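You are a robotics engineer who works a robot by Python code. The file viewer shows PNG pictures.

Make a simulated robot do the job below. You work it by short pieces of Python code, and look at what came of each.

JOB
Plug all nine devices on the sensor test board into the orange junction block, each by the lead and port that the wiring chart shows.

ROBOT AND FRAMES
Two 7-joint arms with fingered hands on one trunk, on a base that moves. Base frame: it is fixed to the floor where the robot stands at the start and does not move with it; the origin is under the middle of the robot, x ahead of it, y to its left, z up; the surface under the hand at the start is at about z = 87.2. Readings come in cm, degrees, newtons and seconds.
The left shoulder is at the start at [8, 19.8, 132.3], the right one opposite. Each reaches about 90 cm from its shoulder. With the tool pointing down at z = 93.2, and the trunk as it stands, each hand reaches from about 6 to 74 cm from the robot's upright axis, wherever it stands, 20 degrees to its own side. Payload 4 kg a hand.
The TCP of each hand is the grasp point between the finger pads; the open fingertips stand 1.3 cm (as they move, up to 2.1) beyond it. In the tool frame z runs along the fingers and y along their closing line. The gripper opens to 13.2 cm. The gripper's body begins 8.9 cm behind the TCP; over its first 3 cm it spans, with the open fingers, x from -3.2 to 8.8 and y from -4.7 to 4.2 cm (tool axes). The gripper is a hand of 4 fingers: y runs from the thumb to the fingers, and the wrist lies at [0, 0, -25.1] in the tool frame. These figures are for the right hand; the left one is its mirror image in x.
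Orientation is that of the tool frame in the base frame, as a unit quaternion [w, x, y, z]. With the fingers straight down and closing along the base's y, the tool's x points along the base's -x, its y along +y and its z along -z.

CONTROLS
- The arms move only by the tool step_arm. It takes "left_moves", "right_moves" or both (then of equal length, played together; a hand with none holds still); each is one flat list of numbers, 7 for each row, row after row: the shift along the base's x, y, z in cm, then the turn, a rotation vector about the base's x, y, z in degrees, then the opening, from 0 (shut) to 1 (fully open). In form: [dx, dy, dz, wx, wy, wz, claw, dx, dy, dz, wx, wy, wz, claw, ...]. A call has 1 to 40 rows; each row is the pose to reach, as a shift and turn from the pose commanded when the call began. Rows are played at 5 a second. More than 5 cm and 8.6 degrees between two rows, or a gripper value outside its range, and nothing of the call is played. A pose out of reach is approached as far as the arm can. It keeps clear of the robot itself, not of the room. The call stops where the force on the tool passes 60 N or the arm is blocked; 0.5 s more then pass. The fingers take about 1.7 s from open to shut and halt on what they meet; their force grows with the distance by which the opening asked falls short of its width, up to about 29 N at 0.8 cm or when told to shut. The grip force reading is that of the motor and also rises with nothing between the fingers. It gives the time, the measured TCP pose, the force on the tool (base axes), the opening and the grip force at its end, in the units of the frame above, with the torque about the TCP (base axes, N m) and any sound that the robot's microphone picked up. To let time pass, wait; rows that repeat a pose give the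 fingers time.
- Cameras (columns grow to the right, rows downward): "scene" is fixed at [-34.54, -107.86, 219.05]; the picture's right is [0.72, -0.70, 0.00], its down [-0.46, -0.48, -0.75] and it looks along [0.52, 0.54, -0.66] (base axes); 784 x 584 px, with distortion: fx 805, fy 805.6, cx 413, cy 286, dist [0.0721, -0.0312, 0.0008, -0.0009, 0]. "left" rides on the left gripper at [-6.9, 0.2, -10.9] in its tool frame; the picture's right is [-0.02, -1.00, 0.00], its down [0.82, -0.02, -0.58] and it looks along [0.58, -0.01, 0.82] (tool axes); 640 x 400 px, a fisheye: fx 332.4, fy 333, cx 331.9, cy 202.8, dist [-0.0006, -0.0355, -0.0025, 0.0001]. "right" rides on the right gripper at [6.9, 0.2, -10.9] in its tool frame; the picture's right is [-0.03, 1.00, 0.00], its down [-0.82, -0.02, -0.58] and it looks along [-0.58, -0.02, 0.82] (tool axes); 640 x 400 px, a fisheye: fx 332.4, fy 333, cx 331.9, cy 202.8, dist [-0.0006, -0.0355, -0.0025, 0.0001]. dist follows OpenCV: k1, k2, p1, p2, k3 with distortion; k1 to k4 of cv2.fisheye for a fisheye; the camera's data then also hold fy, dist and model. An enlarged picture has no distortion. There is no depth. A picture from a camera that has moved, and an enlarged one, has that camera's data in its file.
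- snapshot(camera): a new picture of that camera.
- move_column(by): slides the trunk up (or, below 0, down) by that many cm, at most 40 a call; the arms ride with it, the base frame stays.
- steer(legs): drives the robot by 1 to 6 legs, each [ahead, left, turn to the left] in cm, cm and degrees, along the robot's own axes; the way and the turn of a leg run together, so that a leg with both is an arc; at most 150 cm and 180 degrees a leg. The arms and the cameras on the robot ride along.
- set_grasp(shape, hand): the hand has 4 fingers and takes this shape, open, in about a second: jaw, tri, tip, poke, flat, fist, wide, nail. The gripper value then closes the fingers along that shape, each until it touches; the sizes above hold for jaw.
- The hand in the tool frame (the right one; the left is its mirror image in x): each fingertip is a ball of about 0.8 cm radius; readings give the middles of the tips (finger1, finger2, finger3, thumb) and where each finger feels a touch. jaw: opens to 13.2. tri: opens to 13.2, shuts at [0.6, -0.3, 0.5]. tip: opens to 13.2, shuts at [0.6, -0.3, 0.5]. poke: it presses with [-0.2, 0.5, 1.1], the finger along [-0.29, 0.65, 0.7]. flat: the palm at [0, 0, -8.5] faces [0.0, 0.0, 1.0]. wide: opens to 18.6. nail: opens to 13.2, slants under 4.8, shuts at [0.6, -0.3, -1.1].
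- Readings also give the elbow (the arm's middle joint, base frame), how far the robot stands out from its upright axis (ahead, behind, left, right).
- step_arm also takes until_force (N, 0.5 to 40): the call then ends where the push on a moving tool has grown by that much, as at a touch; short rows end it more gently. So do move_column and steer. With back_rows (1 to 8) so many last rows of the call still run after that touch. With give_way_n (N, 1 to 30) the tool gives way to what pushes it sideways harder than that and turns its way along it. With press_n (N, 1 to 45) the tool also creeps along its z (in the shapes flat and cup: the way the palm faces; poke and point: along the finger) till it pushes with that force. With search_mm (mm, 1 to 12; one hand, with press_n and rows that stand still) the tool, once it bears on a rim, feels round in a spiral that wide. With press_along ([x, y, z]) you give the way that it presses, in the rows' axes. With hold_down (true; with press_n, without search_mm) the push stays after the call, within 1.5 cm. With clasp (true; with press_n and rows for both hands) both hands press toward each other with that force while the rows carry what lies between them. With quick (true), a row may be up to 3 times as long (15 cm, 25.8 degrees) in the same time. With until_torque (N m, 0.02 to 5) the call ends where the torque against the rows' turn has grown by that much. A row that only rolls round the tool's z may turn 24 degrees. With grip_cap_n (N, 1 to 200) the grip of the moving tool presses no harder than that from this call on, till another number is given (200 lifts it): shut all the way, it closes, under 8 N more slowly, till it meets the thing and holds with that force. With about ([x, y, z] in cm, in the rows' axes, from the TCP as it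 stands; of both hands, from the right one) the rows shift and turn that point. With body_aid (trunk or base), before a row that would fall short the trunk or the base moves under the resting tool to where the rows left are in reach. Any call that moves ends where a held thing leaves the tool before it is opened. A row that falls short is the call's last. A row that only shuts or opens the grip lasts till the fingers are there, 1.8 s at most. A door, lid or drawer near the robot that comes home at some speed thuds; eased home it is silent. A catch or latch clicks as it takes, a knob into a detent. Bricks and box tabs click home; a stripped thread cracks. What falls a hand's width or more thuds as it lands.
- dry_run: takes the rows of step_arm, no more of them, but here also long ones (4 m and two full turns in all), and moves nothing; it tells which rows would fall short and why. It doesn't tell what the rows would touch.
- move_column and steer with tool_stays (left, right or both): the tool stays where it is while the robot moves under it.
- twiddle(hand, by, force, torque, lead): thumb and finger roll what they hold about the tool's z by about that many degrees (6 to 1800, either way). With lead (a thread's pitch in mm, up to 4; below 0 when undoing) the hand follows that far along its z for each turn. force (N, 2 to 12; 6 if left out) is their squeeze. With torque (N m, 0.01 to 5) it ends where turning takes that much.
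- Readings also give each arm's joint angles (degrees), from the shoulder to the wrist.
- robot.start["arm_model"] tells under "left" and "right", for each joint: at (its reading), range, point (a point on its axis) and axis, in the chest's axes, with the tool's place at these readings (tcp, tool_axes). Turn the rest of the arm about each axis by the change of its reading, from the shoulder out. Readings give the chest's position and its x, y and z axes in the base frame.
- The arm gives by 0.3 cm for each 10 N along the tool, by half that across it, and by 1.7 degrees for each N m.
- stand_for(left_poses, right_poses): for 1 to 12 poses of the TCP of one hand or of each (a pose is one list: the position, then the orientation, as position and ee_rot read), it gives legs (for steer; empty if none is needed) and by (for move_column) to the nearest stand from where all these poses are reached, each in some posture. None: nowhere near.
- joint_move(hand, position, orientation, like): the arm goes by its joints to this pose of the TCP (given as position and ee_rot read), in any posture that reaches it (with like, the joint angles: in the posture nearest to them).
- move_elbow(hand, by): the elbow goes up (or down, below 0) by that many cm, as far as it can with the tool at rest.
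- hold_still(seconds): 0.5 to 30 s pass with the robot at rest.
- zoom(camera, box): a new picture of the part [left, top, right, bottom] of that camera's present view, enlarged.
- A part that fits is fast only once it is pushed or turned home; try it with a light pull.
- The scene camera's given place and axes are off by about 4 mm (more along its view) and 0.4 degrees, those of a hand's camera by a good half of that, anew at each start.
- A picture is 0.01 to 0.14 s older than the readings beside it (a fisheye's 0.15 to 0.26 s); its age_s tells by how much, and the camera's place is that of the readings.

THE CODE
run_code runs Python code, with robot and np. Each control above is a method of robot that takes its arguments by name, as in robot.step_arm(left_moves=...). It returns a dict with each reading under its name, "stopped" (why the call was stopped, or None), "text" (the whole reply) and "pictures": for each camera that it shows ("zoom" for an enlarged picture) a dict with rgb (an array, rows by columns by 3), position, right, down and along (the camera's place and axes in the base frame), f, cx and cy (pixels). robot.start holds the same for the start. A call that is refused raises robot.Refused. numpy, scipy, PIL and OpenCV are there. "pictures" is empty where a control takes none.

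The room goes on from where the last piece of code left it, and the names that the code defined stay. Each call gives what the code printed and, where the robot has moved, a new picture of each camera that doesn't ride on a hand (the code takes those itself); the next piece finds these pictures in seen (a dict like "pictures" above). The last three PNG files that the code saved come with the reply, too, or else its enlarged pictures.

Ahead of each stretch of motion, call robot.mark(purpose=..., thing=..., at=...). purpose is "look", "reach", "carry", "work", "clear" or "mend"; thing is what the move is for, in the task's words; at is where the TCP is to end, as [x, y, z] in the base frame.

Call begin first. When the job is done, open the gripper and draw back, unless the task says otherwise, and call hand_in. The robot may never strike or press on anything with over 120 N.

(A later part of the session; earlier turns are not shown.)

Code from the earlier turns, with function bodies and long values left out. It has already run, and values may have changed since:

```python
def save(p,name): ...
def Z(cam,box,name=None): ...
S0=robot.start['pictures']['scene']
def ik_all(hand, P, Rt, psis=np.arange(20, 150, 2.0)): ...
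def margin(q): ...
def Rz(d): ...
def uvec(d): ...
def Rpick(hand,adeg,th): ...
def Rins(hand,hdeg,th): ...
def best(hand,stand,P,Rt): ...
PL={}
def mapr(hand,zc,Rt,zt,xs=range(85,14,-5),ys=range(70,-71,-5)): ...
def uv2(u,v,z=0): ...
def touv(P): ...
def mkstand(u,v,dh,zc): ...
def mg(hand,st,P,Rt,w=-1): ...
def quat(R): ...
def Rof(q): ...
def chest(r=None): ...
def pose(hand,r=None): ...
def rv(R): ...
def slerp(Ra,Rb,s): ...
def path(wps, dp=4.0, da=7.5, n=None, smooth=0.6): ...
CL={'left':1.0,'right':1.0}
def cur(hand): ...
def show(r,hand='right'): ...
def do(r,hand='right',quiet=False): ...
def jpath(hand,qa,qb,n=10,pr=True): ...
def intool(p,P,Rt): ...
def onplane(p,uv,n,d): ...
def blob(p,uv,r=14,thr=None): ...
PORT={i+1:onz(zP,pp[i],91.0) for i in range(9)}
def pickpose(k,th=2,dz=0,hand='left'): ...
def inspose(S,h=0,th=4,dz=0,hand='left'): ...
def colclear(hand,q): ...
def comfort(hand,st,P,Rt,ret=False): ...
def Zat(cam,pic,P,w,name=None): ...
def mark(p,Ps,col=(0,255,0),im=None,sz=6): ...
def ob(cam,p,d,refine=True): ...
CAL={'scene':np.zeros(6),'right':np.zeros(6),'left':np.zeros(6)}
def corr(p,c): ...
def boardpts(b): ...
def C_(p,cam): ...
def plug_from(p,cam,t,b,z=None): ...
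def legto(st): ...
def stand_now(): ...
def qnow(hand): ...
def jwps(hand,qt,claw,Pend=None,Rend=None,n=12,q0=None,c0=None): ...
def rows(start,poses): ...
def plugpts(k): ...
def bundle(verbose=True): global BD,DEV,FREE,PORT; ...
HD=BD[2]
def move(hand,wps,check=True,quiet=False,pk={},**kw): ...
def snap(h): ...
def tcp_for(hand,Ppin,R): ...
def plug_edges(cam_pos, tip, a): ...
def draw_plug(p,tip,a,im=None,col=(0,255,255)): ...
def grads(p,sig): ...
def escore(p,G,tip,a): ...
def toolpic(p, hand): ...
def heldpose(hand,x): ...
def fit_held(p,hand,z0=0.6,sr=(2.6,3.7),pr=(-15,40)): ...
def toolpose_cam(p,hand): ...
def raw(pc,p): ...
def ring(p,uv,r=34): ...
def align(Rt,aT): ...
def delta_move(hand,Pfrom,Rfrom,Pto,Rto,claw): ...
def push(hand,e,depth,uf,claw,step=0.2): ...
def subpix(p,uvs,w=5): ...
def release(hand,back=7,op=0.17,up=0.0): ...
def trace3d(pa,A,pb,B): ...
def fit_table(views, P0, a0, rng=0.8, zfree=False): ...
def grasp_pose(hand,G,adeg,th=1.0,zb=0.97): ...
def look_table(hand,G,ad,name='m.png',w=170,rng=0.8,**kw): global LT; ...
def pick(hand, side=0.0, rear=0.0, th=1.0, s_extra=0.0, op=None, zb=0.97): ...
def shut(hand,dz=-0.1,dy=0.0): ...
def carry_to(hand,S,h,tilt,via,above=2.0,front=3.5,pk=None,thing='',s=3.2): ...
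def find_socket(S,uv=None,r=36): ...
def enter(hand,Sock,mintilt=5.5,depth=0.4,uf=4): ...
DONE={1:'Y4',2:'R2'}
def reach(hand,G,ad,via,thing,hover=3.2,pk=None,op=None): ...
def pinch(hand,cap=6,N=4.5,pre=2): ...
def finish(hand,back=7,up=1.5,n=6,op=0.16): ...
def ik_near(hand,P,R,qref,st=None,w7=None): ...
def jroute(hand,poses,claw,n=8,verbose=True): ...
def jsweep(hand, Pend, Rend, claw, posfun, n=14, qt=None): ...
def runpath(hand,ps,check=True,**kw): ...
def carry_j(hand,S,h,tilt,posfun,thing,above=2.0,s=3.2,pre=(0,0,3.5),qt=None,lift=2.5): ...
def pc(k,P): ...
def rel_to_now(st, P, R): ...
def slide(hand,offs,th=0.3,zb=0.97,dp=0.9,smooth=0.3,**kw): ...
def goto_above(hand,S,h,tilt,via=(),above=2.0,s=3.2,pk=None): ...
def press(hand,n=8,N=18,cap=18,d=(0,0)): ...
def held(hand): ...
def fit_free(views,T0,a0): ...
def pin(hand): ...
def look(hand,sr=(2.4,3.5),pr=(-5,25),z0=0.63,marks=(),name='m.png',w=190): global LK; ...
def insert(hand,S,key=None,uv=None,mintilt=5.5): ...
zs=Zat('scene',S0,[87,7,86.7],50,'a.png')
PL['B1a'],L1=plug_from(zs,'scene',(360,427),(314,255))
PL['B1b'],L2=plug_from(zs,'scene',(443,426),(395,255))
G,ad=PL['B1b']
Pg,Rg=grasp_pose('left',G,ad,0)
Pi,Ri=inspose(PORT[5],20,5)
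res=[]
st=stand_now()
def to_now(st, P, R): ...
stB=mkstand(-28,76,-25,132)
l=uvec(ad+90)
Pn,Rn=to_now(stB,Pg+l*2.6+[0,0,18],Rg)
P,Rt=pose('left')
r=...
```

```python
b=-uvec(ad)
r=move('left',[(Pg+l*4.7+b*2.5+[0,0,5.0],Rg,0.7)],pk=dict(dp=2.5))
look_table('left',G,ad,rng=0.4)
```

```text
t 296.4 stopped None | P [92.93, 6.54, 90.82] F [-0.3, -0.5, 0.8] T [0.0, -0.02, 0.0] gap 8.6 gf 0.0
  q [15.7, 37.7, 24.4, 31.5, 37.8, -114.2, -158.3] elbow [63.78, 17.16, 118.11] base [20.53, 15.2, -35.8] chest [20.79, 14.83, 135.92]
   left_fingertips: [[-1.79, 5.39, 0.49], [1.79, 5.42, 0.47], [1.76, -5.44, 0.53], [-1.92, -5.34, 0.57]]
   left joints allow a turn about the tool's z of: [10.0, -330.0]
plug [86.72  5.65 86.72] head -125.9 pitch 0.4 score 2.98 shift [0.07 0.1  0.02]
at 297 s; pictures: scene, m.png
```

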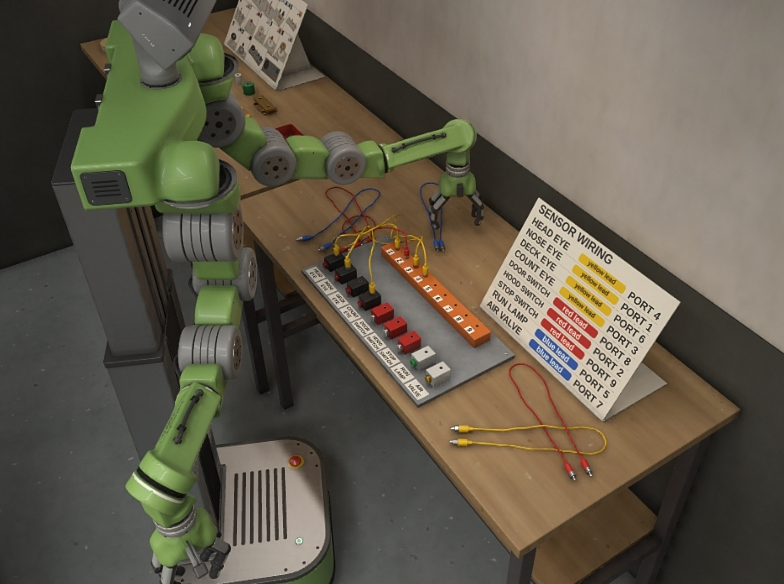

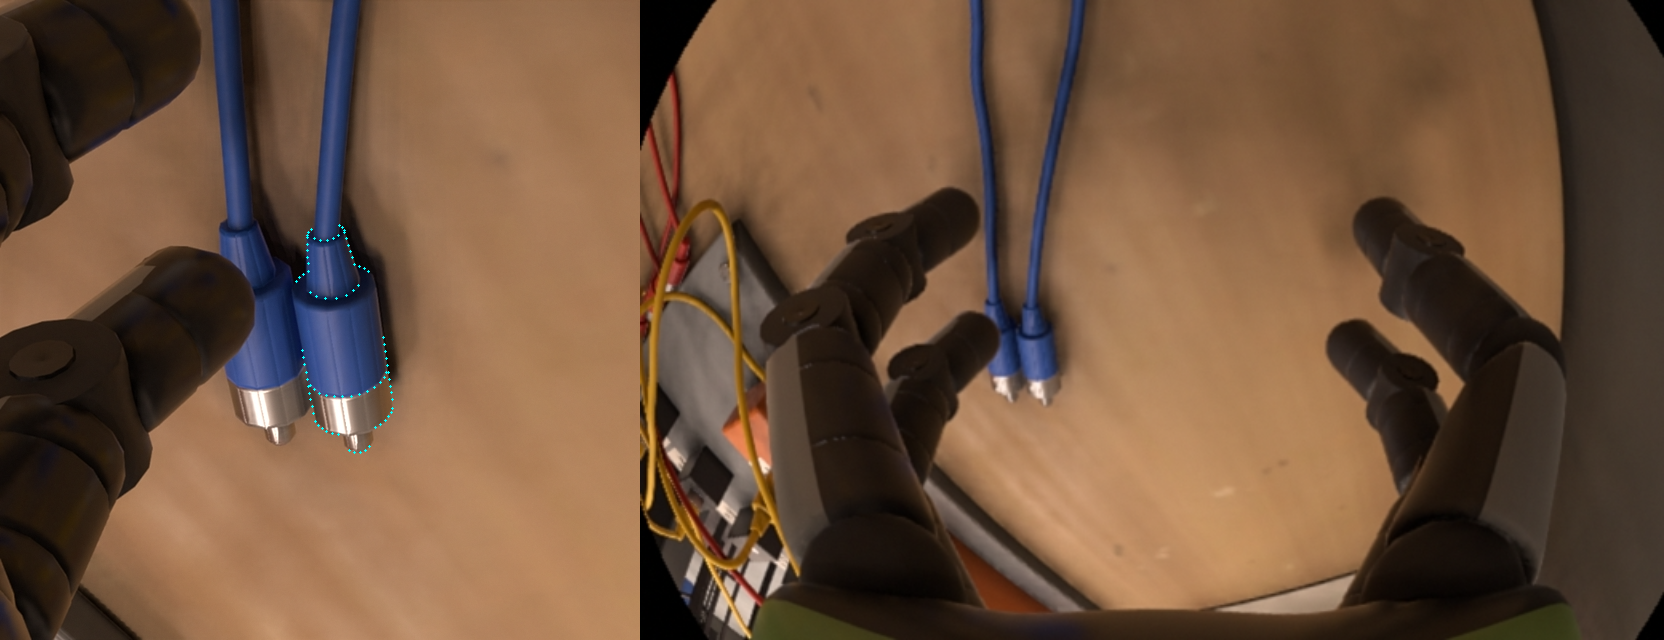

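```python
r=slide('left',[(2.5,4.75,2.8),(2.5,4.75,1.36),(1.3,4.3,1.36),(0.0,2.2,1.36),(-0.3,0.5,1.36),(-0.3,0.0,2.2,0.6)],th=0,zb=1.3,dp=1.1,smooth=0.25)
r=do(robot.step_arm(left_moves=[0,0,0,0,0,0,0.17]),'left'); CL['left']=0.17
look_table('left',LT['G'],LT['ad'],rng=0.8,w=200)
```

```text
t 301.9 stopped None | P [87.33, 6.75, 88.59] F [-0.4, 0.1, -0.1] T [0.01, 0.01, 0.02] gap 7.17 gf 0.1
  q [13.7, 20.6, 35.3, 41.2, 40.9, -120.2, -153.0] elbow [58.94, 18.02, 113.62] base [20.53, 15.2, -35.8] chest [20.75, 14.83, 135.92]
   left_fingertips: [[-1.86, 3.8, 0.37], [1.87, 3.89, 0.5], [1.82, -3.81, 0.52], [-1.89, -4.21, 0.43]]
   left joints allow a turn about the tool's z of: [20.0, -330.0]
t 303.9 stopped None | P [87.33, 6.76, 88.59] F [0.5, -0.8, 0.4] T [-0.01, 0.0, -0.02] gap 2.0 gf 0.0
  q [13.7, 20.6, 35.3, 41.1, 40.9, -120.2, -153.0] elbow [58.94, 18.02, 113.62] base [20.53, 15.2, -35.8] chest [20.75, 14.83, 135.92]
   left_fingertips: [[-1.77, 1.8, -1.12], [1.8, 1.84, -1.11], [1.78, -1.94, -1.13], [-1.93, -1.91, -1.09]]
   left joints allow a turn about the tool's z of: [20.0, -330.0]
plug [86.67  5.55 86.72] head -125.7 pitch 0.8 score 2.64 shift [-0.05 -0.1   0.01]
at 304 s; pictures: scene, m.png
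```

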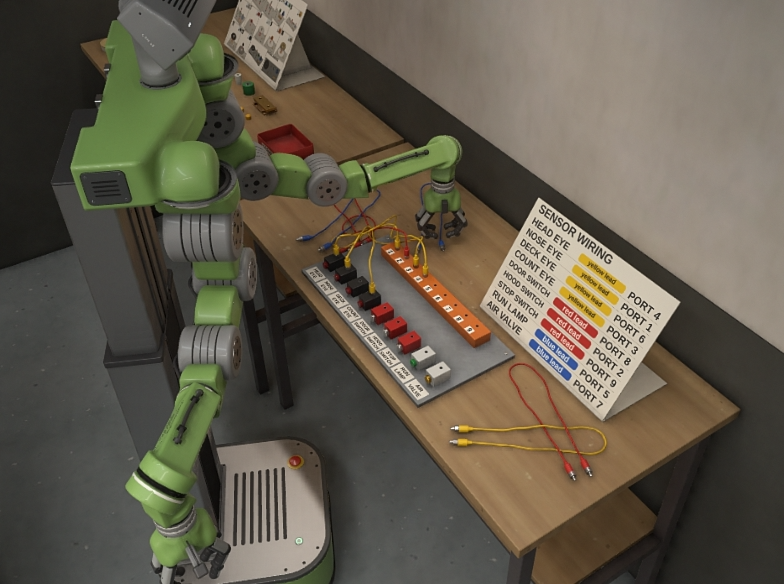

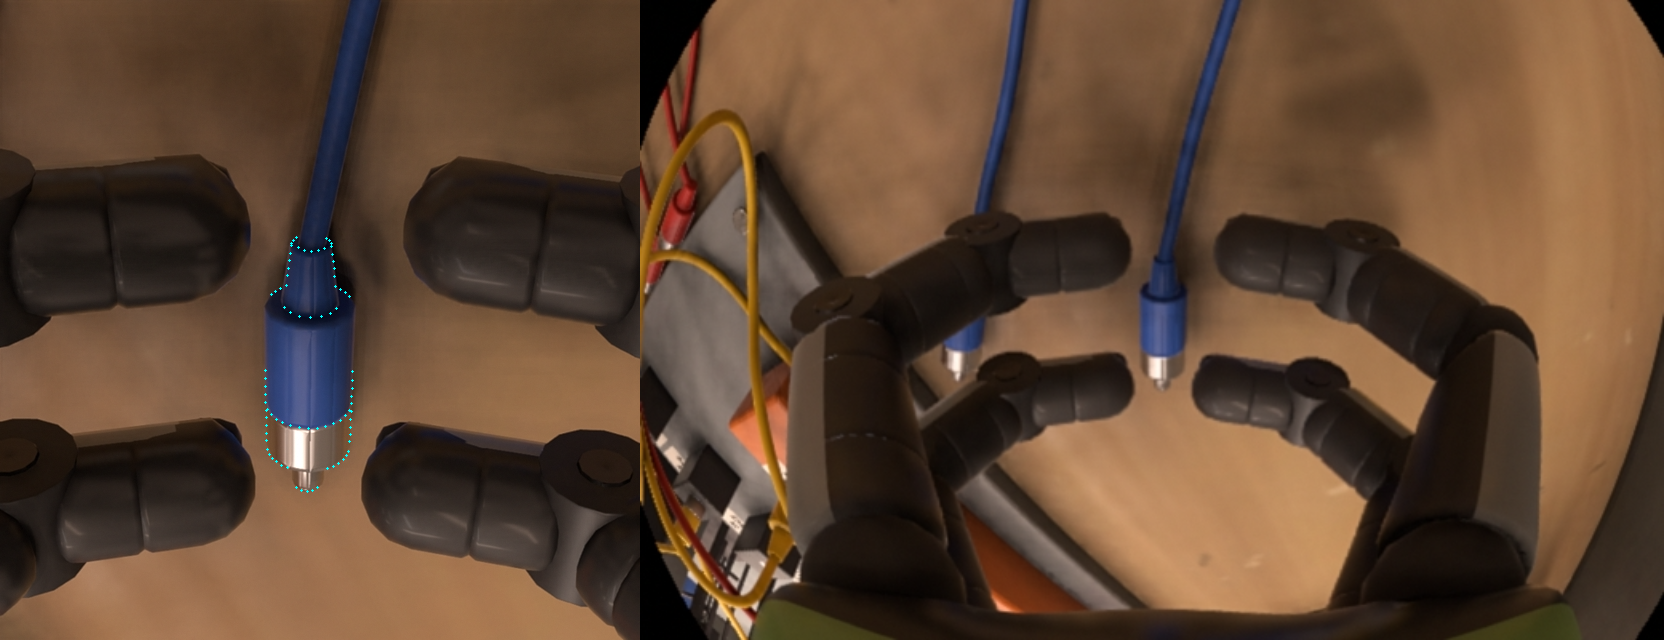

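```python
def npick(hand,th=1.0,s_extra=-0.15,op=0.16,side=0.0):
    G,ad=LT['G'],LT['ad']; a=uvec(ad); Pg,Rg=grasp_pose(hand,G-a*s_extra,ad,th,1.2); Pg=Pg+Rg[:,1]*side
    D=lambda P,c=op: delta_move(hand,LT['Pc'],LT['Rc'],P,Rg,c)
    w=[D(Pg+[0,0,1.3]),D(Pg)] if LT['Pc'][2]>Pg[2]+2 else [D(Pg)]
    r=move(hand,w,check=False,pk=dict(dp=0.9,da=4,smooth=0.25),quiet=True)
    r=do(robot.step_arm(**{hand+'_moves':[0,0,0,0,0,0,op]*2+[0,0,0,0,0,0,0.0]},press_n=3,press_along=[0,0,-1],grip_cap_n=5),hand); CL[hand]=0.0
    return look(hand,sr=(2.5,3.6),pr=(-9,9),z0=-0.9,w=220)
npick('left',th=1.2)
```

```text
t 307.1 stopped None | P [87.68, 6.91, 85.83] F [0.5, -0.2, 2.1] T [0.01, -0.04, 0.01] gap 0.29 gf 5.1
  q [14.7, 22.4, 30.6, 40.0, 38.9, -114.0, -156.8] elbow [59.2, 18.69, 112.94] base [20.53, 15.2, -35.8] chest [20.73, 14.72, 135.73]
   left_fingertips: [[-1.9, 0.56, -1.0], [1.76, 1.27, -1.16], [1.75, -1.25, -1.08], [-1.95, -0.88, -1.01]]
   left_touch: [[-1.85, 0.55, -0.36], [1.91, 0.62, -0.97], [1.79, -0.69, -1.0], [-1.97, -0.69, -0.18]]
   left joints allow a turn about the tool's z of: [10.0, -330.0]
held s,pitch,y,yaw,z [ 3.14  1.07 -0.02  2.16 -0.88] score 2.74 | tip [84.77  2.9  86.56] axis [-0.61 -0.79  0.  ]
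at 307 s; pictures: scene, m.png
```

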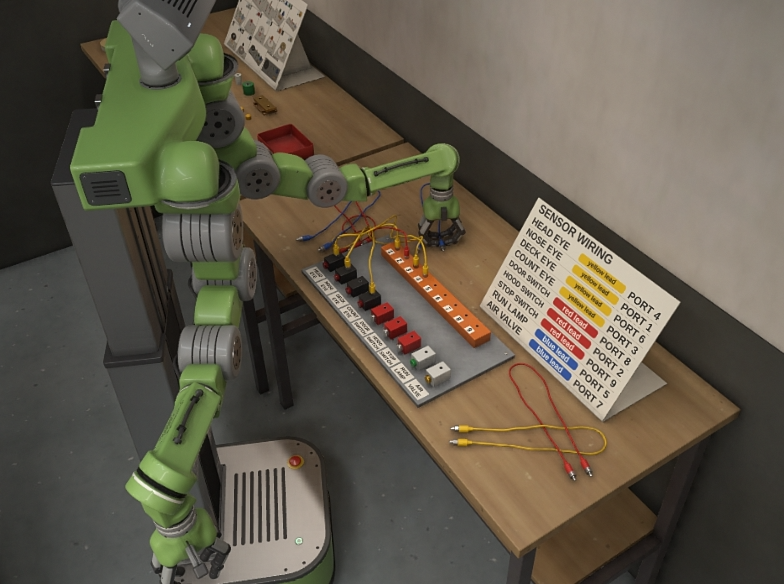

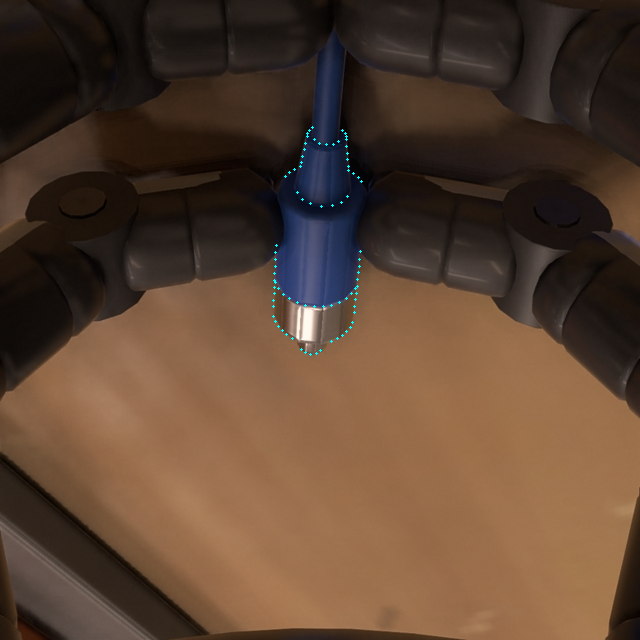

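```python
P,Rt=pose('left'); Pi,Ri=inspose(PORT[5],20,5)
robot.mark(purpose="carry",thing="blue lead to port 5",at=Pi.round(1).tolist())
w=[(P+[0,0,2.5],Rt,0.0),(np.array([91,12,102.]),slerp(Rt,Ri,0.2),0.0),(np.array([96,20,127.]),slerp(Rt,Ri,0.65),0.0)]
r=move('left',w,pk=dict(dp=2.5,da=6.5,smooth=0.4),grip_cap_n=12)
look('left',sr=(2.6,3.7),pr=(-12,15),z0=-0.88,w=220); save(LK['p'],'a.png'); zs=Z('scene',[300,40,560,300],'b.png')
```

```text
left hand would fall short: row 15, 16, 17, 18, 19 (row 15: joint 7 at its end (1 is at the shoulder); short by 0.7 cm and 1.0 degrees; another posture of the arm reaches the last pose; with body_aid the robot looks for a place from which the rows are in reach)
left fingertips at the last pose, as now bent (base frame): [[95.7, 20.9, 128.8], [93.6, 20.3, 125.9], [94.7, 17.9, 126.2], [96.4, 19.6, 129.1]]
held s,pitch,y,yaw,z [ 3.15  1.06 -0.02  2.19 -0.87] score 2.72 | tip [84.77  2.89 86.55] axis [-0.61 -0.79  0.  ]
at 307 s; pictures: scene, m.png, a.png, b.png
```

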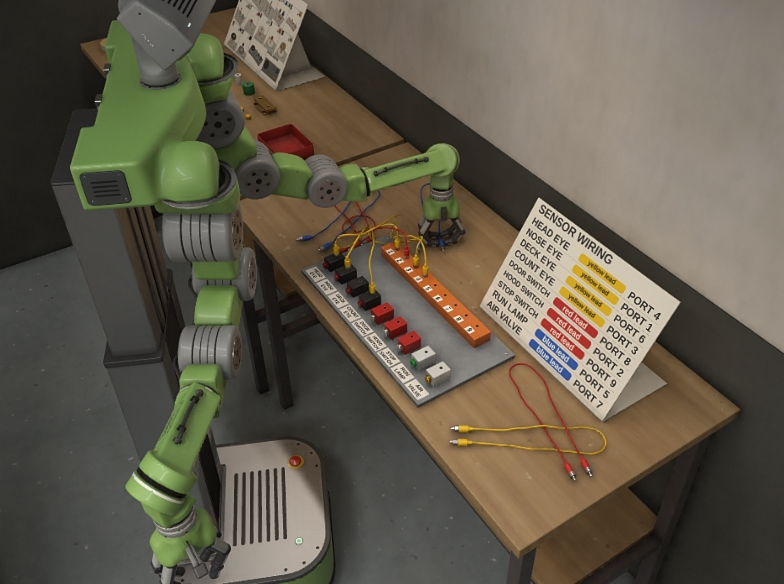

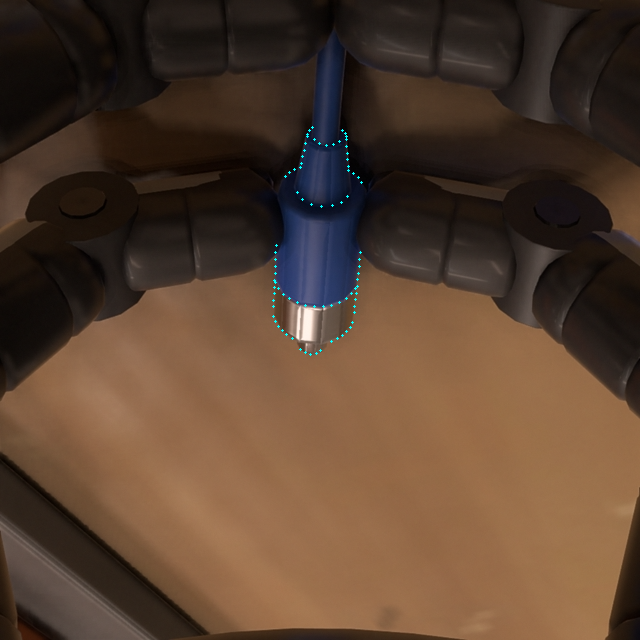

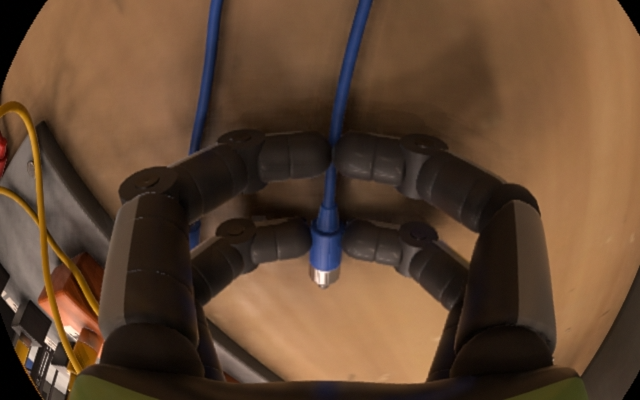

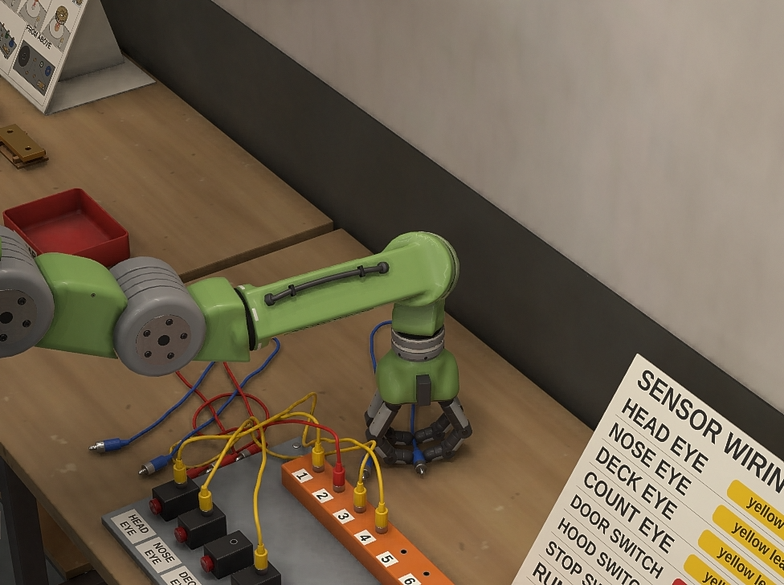

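```python
Ph=np.array([96,20,127.]); Rh=Rins('left',HD+15,18); print(comfort('left',stand_now(),Ph,Rh,True))
w=[(P+[0,0,2.5],Rt,0.0)]+jsweep('left',Ph,Rh,0.0,[(P+[0,0,2.5],0.001),((91,12,103),0.4)])
ps=path([cur('left')]+w,dp=2.6,da=7,smooth=0.4); print(len(ps))
r=runpath('left',ps,grip_cap_n=12)
look('left',sr=(2.6,3.7),pr=(-12,15),z0=-0.88,w=220); save(LK['p'],'a.png'); zs=Z('scene',[300,40,560,300],'b.png')
```

```text
(22, [22, 2, 47, 99, 10, -92, 127])
q [  14.7   22.4   30.6   40.    38.9 -114.  -156.8] -> [ 22.   1.  48.  99.  11. -92. 127.]
48
t 317.7 stopped None | P [95.78, 19.87, 126.82] F [0.6, 0.3, -0.3] T [0.0, 0.04, 0.01] gap 0.23 gf 12.1
  q [22.3, -18.8, 80.1, 76.2, 4.6, -79.6, 125.4] elbow [49.76, 23.74, 114.63] base [20.53, 15.2, -35.8] chest [20.72, 14.94, 135.27]
   left_fingertips: [[-1.79, 0.53, -1.03], [1.75, 1.26, -1.22], [1.78, -1.24, -1.26], [-1.9, -0.72, -1.09]]
   left_touch: [-, [1.91, 0.7, -1.12], [1.8, -0.77, -1.09], -]
   left joints allow a turn about the tool's z of: [290.0, -40.0]
held s,pitch,y,yaw,z [ 3.21  1.9  -0.02  1.54 -0.87] score 2.51 | tip [ 93.56  19.81 122.25] axis [-0.28  0.01 -0.96]
at 319 s; pictures: scene, m.png, a.png, b.png
```

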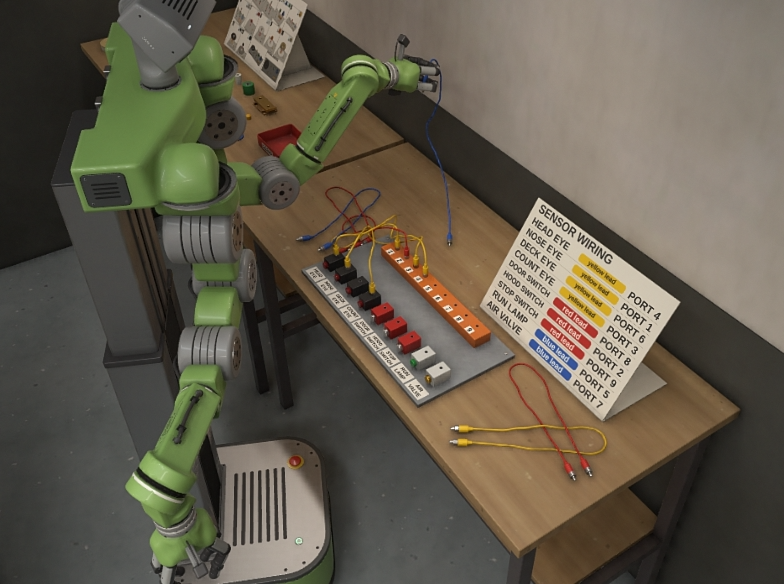

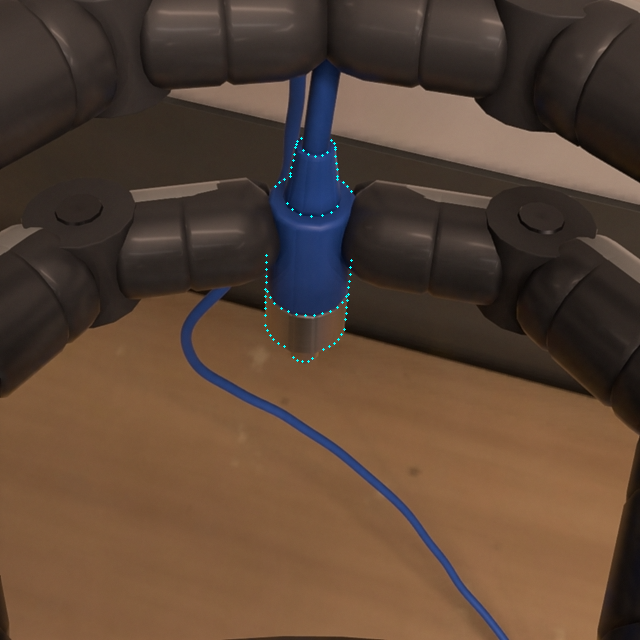

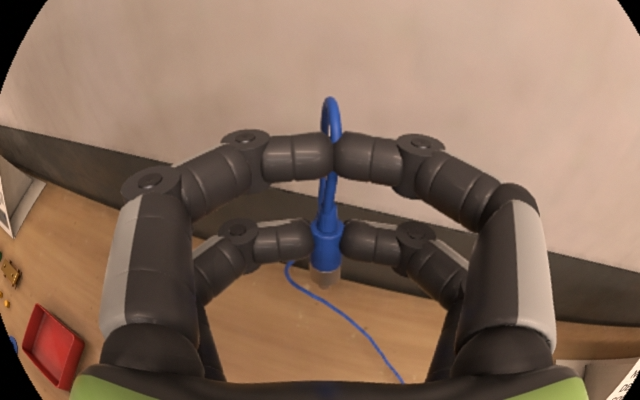

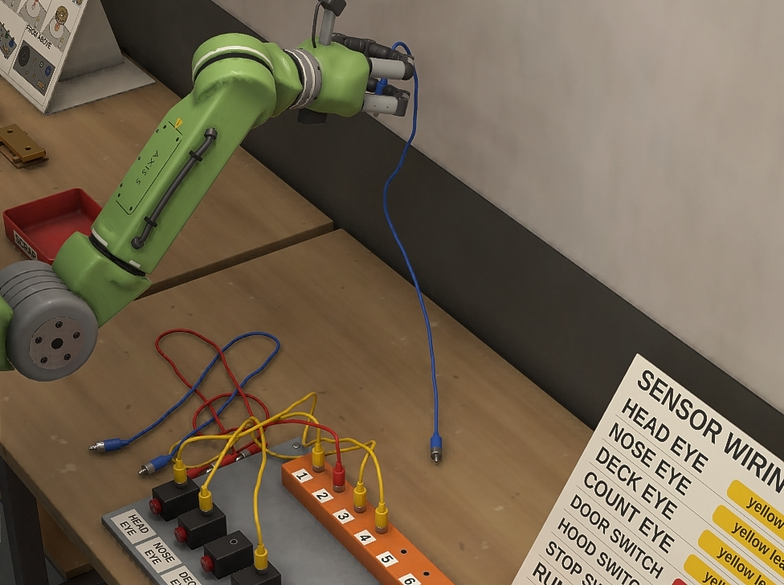

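```python
cp,cR=chest()
for h,t in ((20,5),(25,5),(25,10),(30,8)):
    Pi,Ri=inspose(PORT[5],h,t); Q=ik_all('left',cR.T@(Pi-cp),cR.T@Ri,psis=np.arange(0,180,12.0))
    print(h,t); 
    for q in Q: print('  ',q.round().astype(int).tolist(),round(float(margin(q)[0])),round(colclear('left',q),1))
print(robot.start['arm_model']['left']['range'])
```

```text
20 5
   [-41, -11, 54, 28, 62, 102, -14] 26 6.1
   [-41, -11, 54, 28, -55, -102, -130] 26 6.1
   [-41, 6, 7, 71, 62, 103, -27] 33 4.7
   [-41, 6, 7, 71, -53, -103, -142] 30 4.7
25 5
   [-41, -4, 49, 27, 60, 109, -17] 25 5.4
   [-41, -4, 49, 27, -50, -109, -127] 25 5.4
25 10
   [-41, -8, 60, 20, 66, 106, -16] 18 5.8
   [-41, -8, 60, 20, -47, -106, -129] 18 5.8
   [-41, 1, 25, 57, 65, 109, -29] 51 4.9
   [-41, 1, 25, 57, -45, -109, -139] 33 4.9
30 8
   [-41, 0, 49, 22, 62, 114, -19] 20 5.0
   [-41, 0, 49, 22, -43, -114, -124] 20 5.0
   [-41, 15, 3, 66, 60, 116, -32] 29 4.6
   [-41, 15, 3, 66, -43, -116, -134] 29 4.6
[[-107.0, 107.0], [-66.0, 124.0], [-26.0, 95.0], [2.0, 147.0], [-164.0, 164.0], [-164.0, 164.0], [-172.0, 172.0]]
at 319 s; pictures: none, as the robot has not moved
```

```python
P,Rt=pose('left'); Ri=Rins('left',HD+22,5); Pi=tcp_for('left',PORT[5]+[0,0,3.2+1.8],Ri); hv=uvec(HD+22)
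PB=Pi-hv*1.5+[0,0,9]; A=np.array([99,20,132.5])
qt=ik_near('left',PB,Ri,np.array([-41,0,40,45,-50,-105,-135.]))
w=[(A,Rt,0.0)]+jsweep('left',PB,Ri,0.0,[(A,0.001),((92,13,127),0.35),((81,2,117),0.7)],qt=qt)
ps=path([cur('left')]+w,dp=3,da=8.2,smooth=0.4); print(len(ps))
for p_,R_,c_ in ps[::4]: print(p_.round(),'z',R_[:,2].round(2),'cam',(p_+R_@[-6.9,0,-10.9]).round(),'wrist',(p_-25*R_[:,2]).round())
```

```text
q [ 22.3 -18.8  80.1  76.2   4.6 -79.6 125.4] -> [ -43.   -9.   41.   68.  -49. -111. -154.]
48
[ 97.  20. 128.] z [ 0.95  0.07 -0.31] cam [ 88.  19. 138.] wrist [ 73.  18. 136.]
[ 98.  19. 132.] z [ 0.94  0.07 -0.35] cam [ 90.  16. 142.] wrist [ 75.  17. 140.]
[ 96.  17. 130.] z [ 0.91  0.09 -0.4 ] cam [ 88.  11. 139.] wrist [ 73.  15. 140.]
[ 94.  15. 129.] z [ 0.89  0.11 -0.44] cam [ 86.   7. 134.] wrist [ 72.  13. 140.]
[ 93.  14. 127.] z [ 0.88  0.14 -0.46] cam [ 83.   6. 130.] wrist [ 71.  10. 139.]
[ 90.  11. 125.] z [ 0.87  0.17 -0.47] cam [ 79.   5. 125.] wrist [ 68.   7. 137.]
[ 87.   8. 123.] z [ 0.87  0.2  -0.46] cam [ 75.   6. 122.] wrist [ 66.   3. 134.]
[ 85.   6. 120.] z [ 0.88  0.22 -0.43] cam [ 72.   6. 120.] wrist [ 63.  -0. 131.]
[ 82.   3. 118.] z [ 0.89  0.24 -0.38] cam [ 69.   6. 119.] wrist [ 59.  -3. 127.]
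[ 79.  -0. 115.] z [ 0.91  0.25 -0.32] cam [ 67.   4. 119.] wrist [ 56.  -6. 123.]
[ 76.  -3. 111.] z [ 0.94  0.24 -0.24] cam [ 65.  -0. 118.] wrist [ 52.  -9. 117.]
[ 72.  -6. 108.] z [ 0.96  0.22 -0.15] cam [ 62.  -6. 116.] wrist [ 48. -11. 112.]
at 319 s; pictures: none, as the robot has not moved
```

```python
r=runpath('left',ps)
look('left',sr=(2.8,3.7),pr=(-12,15),z0=-0.88,w=220); save(LK['p'],'a.png'); zs=Z('scene',[330,130,530,300],'b.png')
```

```text
t 330.2 stopped None | P [70.54, -7.66, 105.99] F [0.0, -0.7, -0.4] T [0.0, 0.0, -0.03] gap 0.19 gf 12.0
  q [-43.6, -22.0, 73.0, 39.5, -49.1, -110.6, -144.8] elbow [40.42, 17.5, 111.8] base [20.53, 15.2, -35.8] chest [20.56, 14.79, 134.86]
   left_fingertips: [[-1.76, 0.35, -1.22], [1.75, 1.26, -1.22], [1.79, -1.26, -1.11], [-1.9, -0.72, -1.09]]
   left_touch: [-, [1.94, 0.64, -1.03], [1.8, -0.67, -1.03], -]
   left joints allow a turn about the tool's z of: [30.0, -330.0]
held s,pitch,y,yaw,z [ 3.18  3.04 -0.02  1.28 -0.82] score 2.85 | tip [ 69.59  -7.87 101.24] axis [-0.04  0.02 -1.  ]
at 332 s; pictures: scene, m.png, a.png, b.png
```

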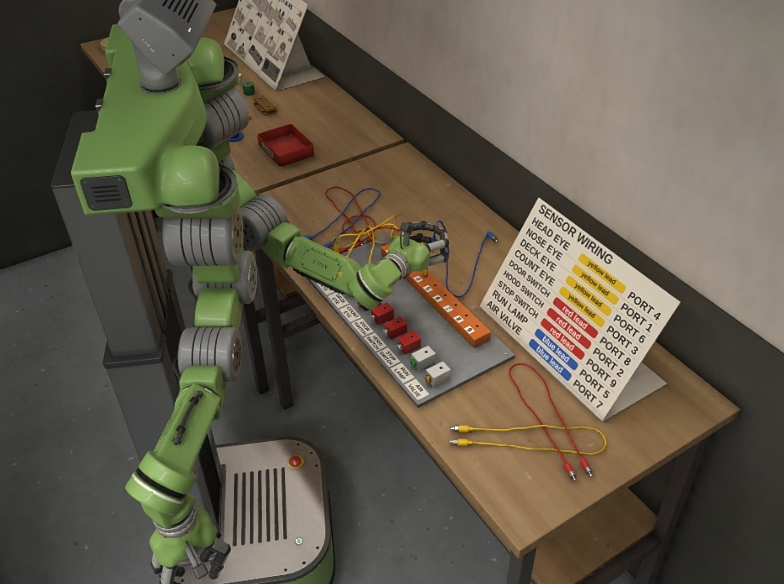

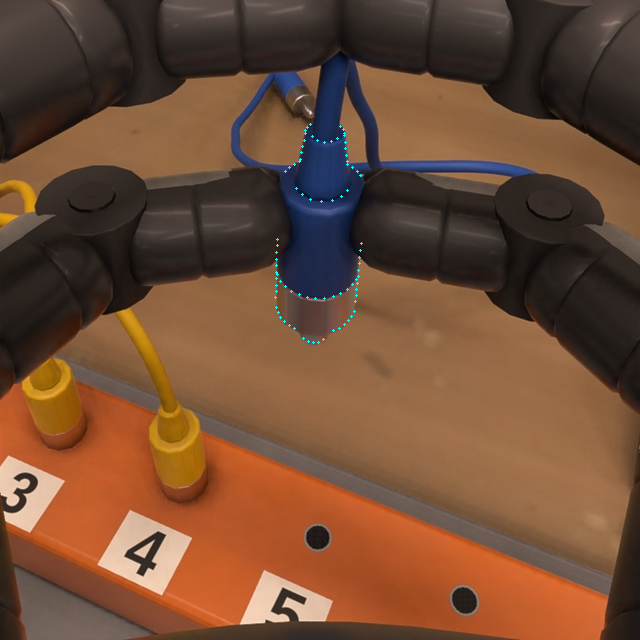

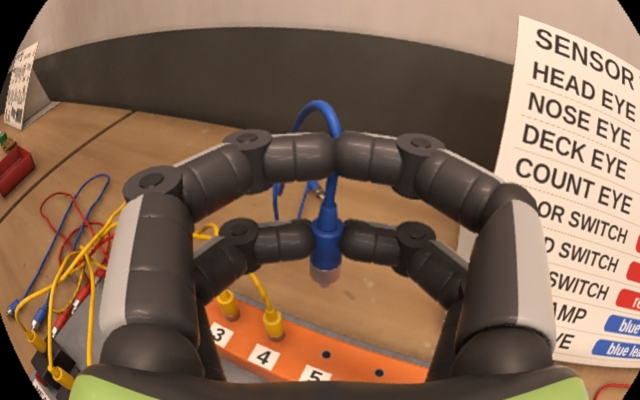

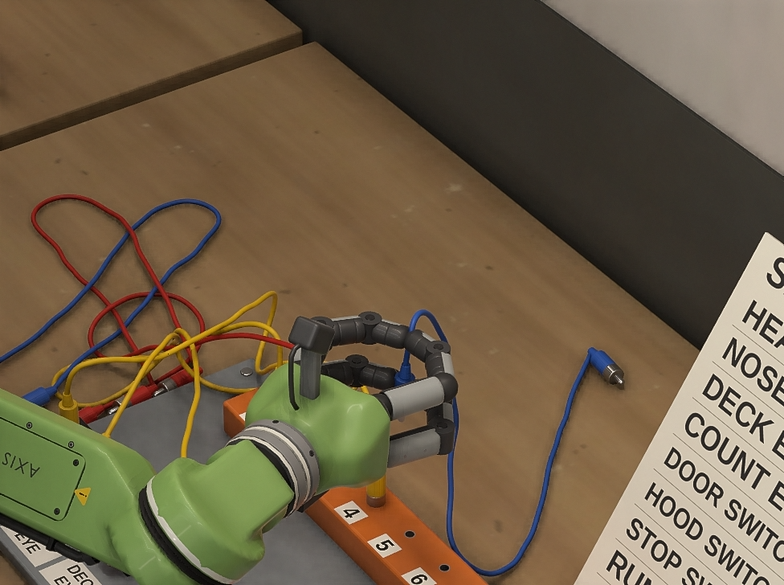

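```python
r=move('left',[(Pi-hv*1.3+[0,0,2.0],Ri,0.0),(Pi-hv*0.4,Ri,0.0)],pk=dict(dp=2.0,smooth=0.3),grip_cap_n=200)
look('left',sr=(2.8,3.6),pr=(-8,15),z0=-0.85,w=220,marks=[PORT[5],PORT[6]]); save(LK['p'],'a.png')
```

```text
t 333.8 stopped None | P [71.56, -7.69, 96.8] F [0.5, -0.1, 0.4] T [0.01, -0.03, 0.02] gap 0.06 gf 28.8
  q [-42.2, -13.3, 59.2, 30.9, -51.5, -106.5, -132.6] elbow [40.77, 15.75, 109.49] base [20.54, 15.2, -35.8] chest [20.57, 14.78, 134.86]
   left_fingertips: [[-1.72, 0.24, -1.21], [1.81, 1.1, -1.25], [1.78, -1.17, -1.18], [-1.93, -0.46, -1.25]]
   left_touch: [-, [1.83, 0.59, -0.93], [1.69, -0.59, -0.92], -]
   left joints allow a turn about the tool's z of: [50.0, -310.0]
held s,pitch,y,yaw,z [ 3.22  2.24 -0.02  0.59 -0.82] score 3.02 | tip [70.45 -7.92 91.93] axis [-0.05 -0.01 -1.  ]
at 334 s; pictures: scene, m.png, a.png
```

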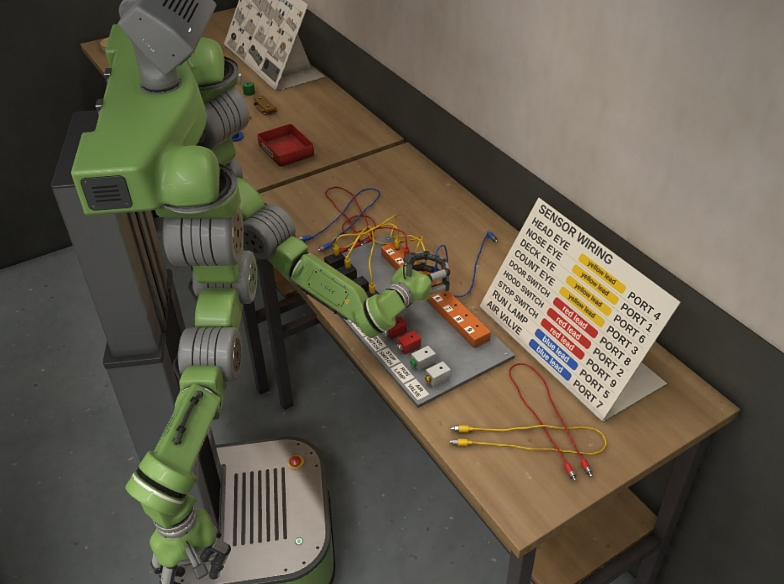

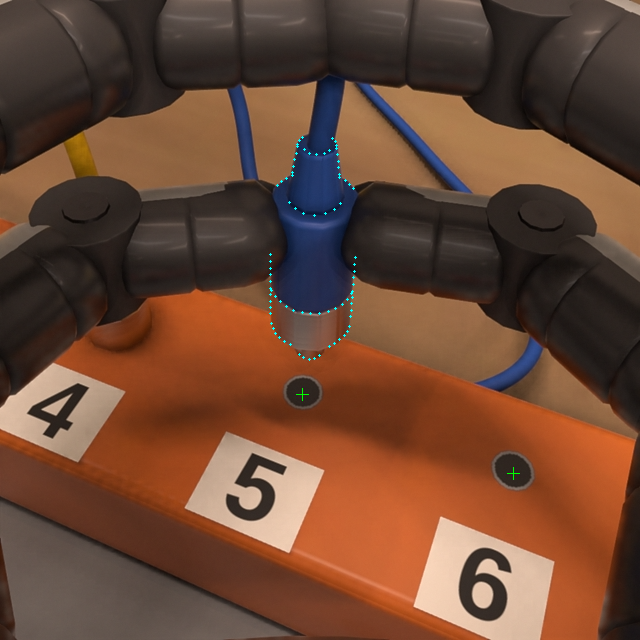

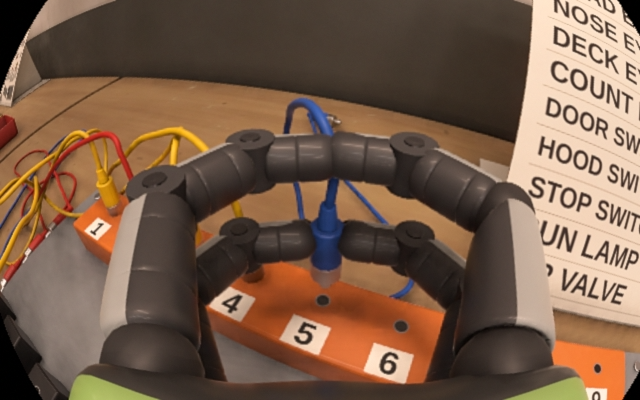

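```python
Sock=insert('left',PORT[5],mintilt=4.5)
```

```text
socket px [302.66 393.65] at [70.67 -7.79 90.25] off model [ 0. -0.  0.]
tilt 2.2 height 1.68 lateral [0.22 0.14]
t 335.5 stopped None | P [71.84, -7.44, 95.1] F [0.3, -0.8, 2.4] T [0.01, 0.01, 0.01] gap 0.05 gf 29.5
  q [-41.9, -10.7, 55.3, 28.7, -52.7, -105.9, -129.3] elbow [41.11, 15.6, 109.2] base [20.54, 15.2, -35.8] chest [20.54, 14.8, 134.87]
   left_fingertips: [[-1.72, 0.24, -1.21], [1.81, 1.1, -1.25], [1.78, -1.17, -1.18], [-1.93, -0.46, -1.25]]
   left_touch: [-, [1.91, 0.66, -0.92], [1.87, -0.76, -0.85], -]
   left joints allow a turn about the tool's z of: [50.0, -310.0]
held s,pitch,y,yaw,z [ 3.27  1.   -0.04  0.24 -0.72] score 3.02 | tip [70.82 -7.84 89.93] axis [-0.06 -0.02 -1.  ]
at 336 s; pictures: scene, m1.png
```

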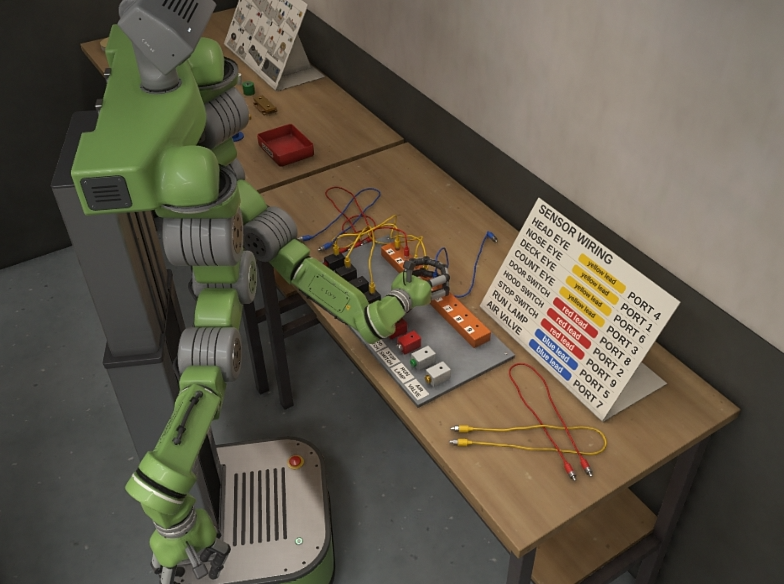

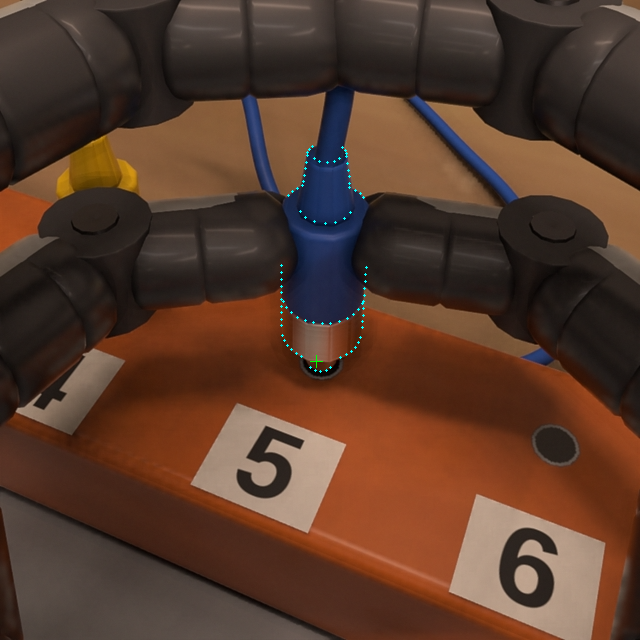

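```python
r=press('left',n=6,cap=200,d=(-0.15,0))
if 'snap' in r['text']:
    DONE[5]='B1'; release('left',back=5,op=0.15,up=3.0); p=snap('left'); save(p,'a.png'); zs=Z('scene',[400,330,640,510],'b.png')
else: look('left',sr=(2.3,3.4),pr=(-10,15),z0=-0.8,w=220)
```

```text
t 337.0 stopped None | P [71.58, -7.61, 94.19] F [2.8, 0.7, 14.3] T [-0.01, -0.01, 0.0] gap 0.05 gf 29.0
  q [-42.0, -8.8, 53.0, 27.4, -52.9, -106.1, -127.4] elbow [41.29, 15.01, 108.88] base [20.54, 15.2, -35.8] chest [20.49, 14.87, 134.89]
   left_fingertips: [[-1.72, 0.24, -1.21], [1.81, 1.1, -1.25], [1.78, -1.17, -1.18], [-1.93, -0.46, -1.25]]
   left_touch: [-, [1.95, 0.64, -0.76], [1.9, -0.73, -0.91], -]
   left joints allow a turn about the tool's z of: [50.0, -310.0]
   heard: snap
went 0.91
t 338.9 stopped None | P [66.81, -8.31, 97.12] F [0.6, 0.3, -0.5] T [0.0, -0.01, -0.01] gap 2.11 gf 0.2
  q [-49.2, -13.2, 58.4, 31.8, -45.5, -116.3, -127.2] elbow [39.71, 15.54, 109.38] base [20.53, 15.2, -35.8] chest [20.51, 14.79, 134.9]
   left_fingertips: [[-1.75, 1.82, -1.07], [1.78, 1.86, -1.15], [1.74, -1.82, -1.04], [-1.91, -1.8, -1.07]]
   left joints allow a turn about the tool's z of: [50.0, -310.0]
at 339 s; pictures: scene, a.png, b.png
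```

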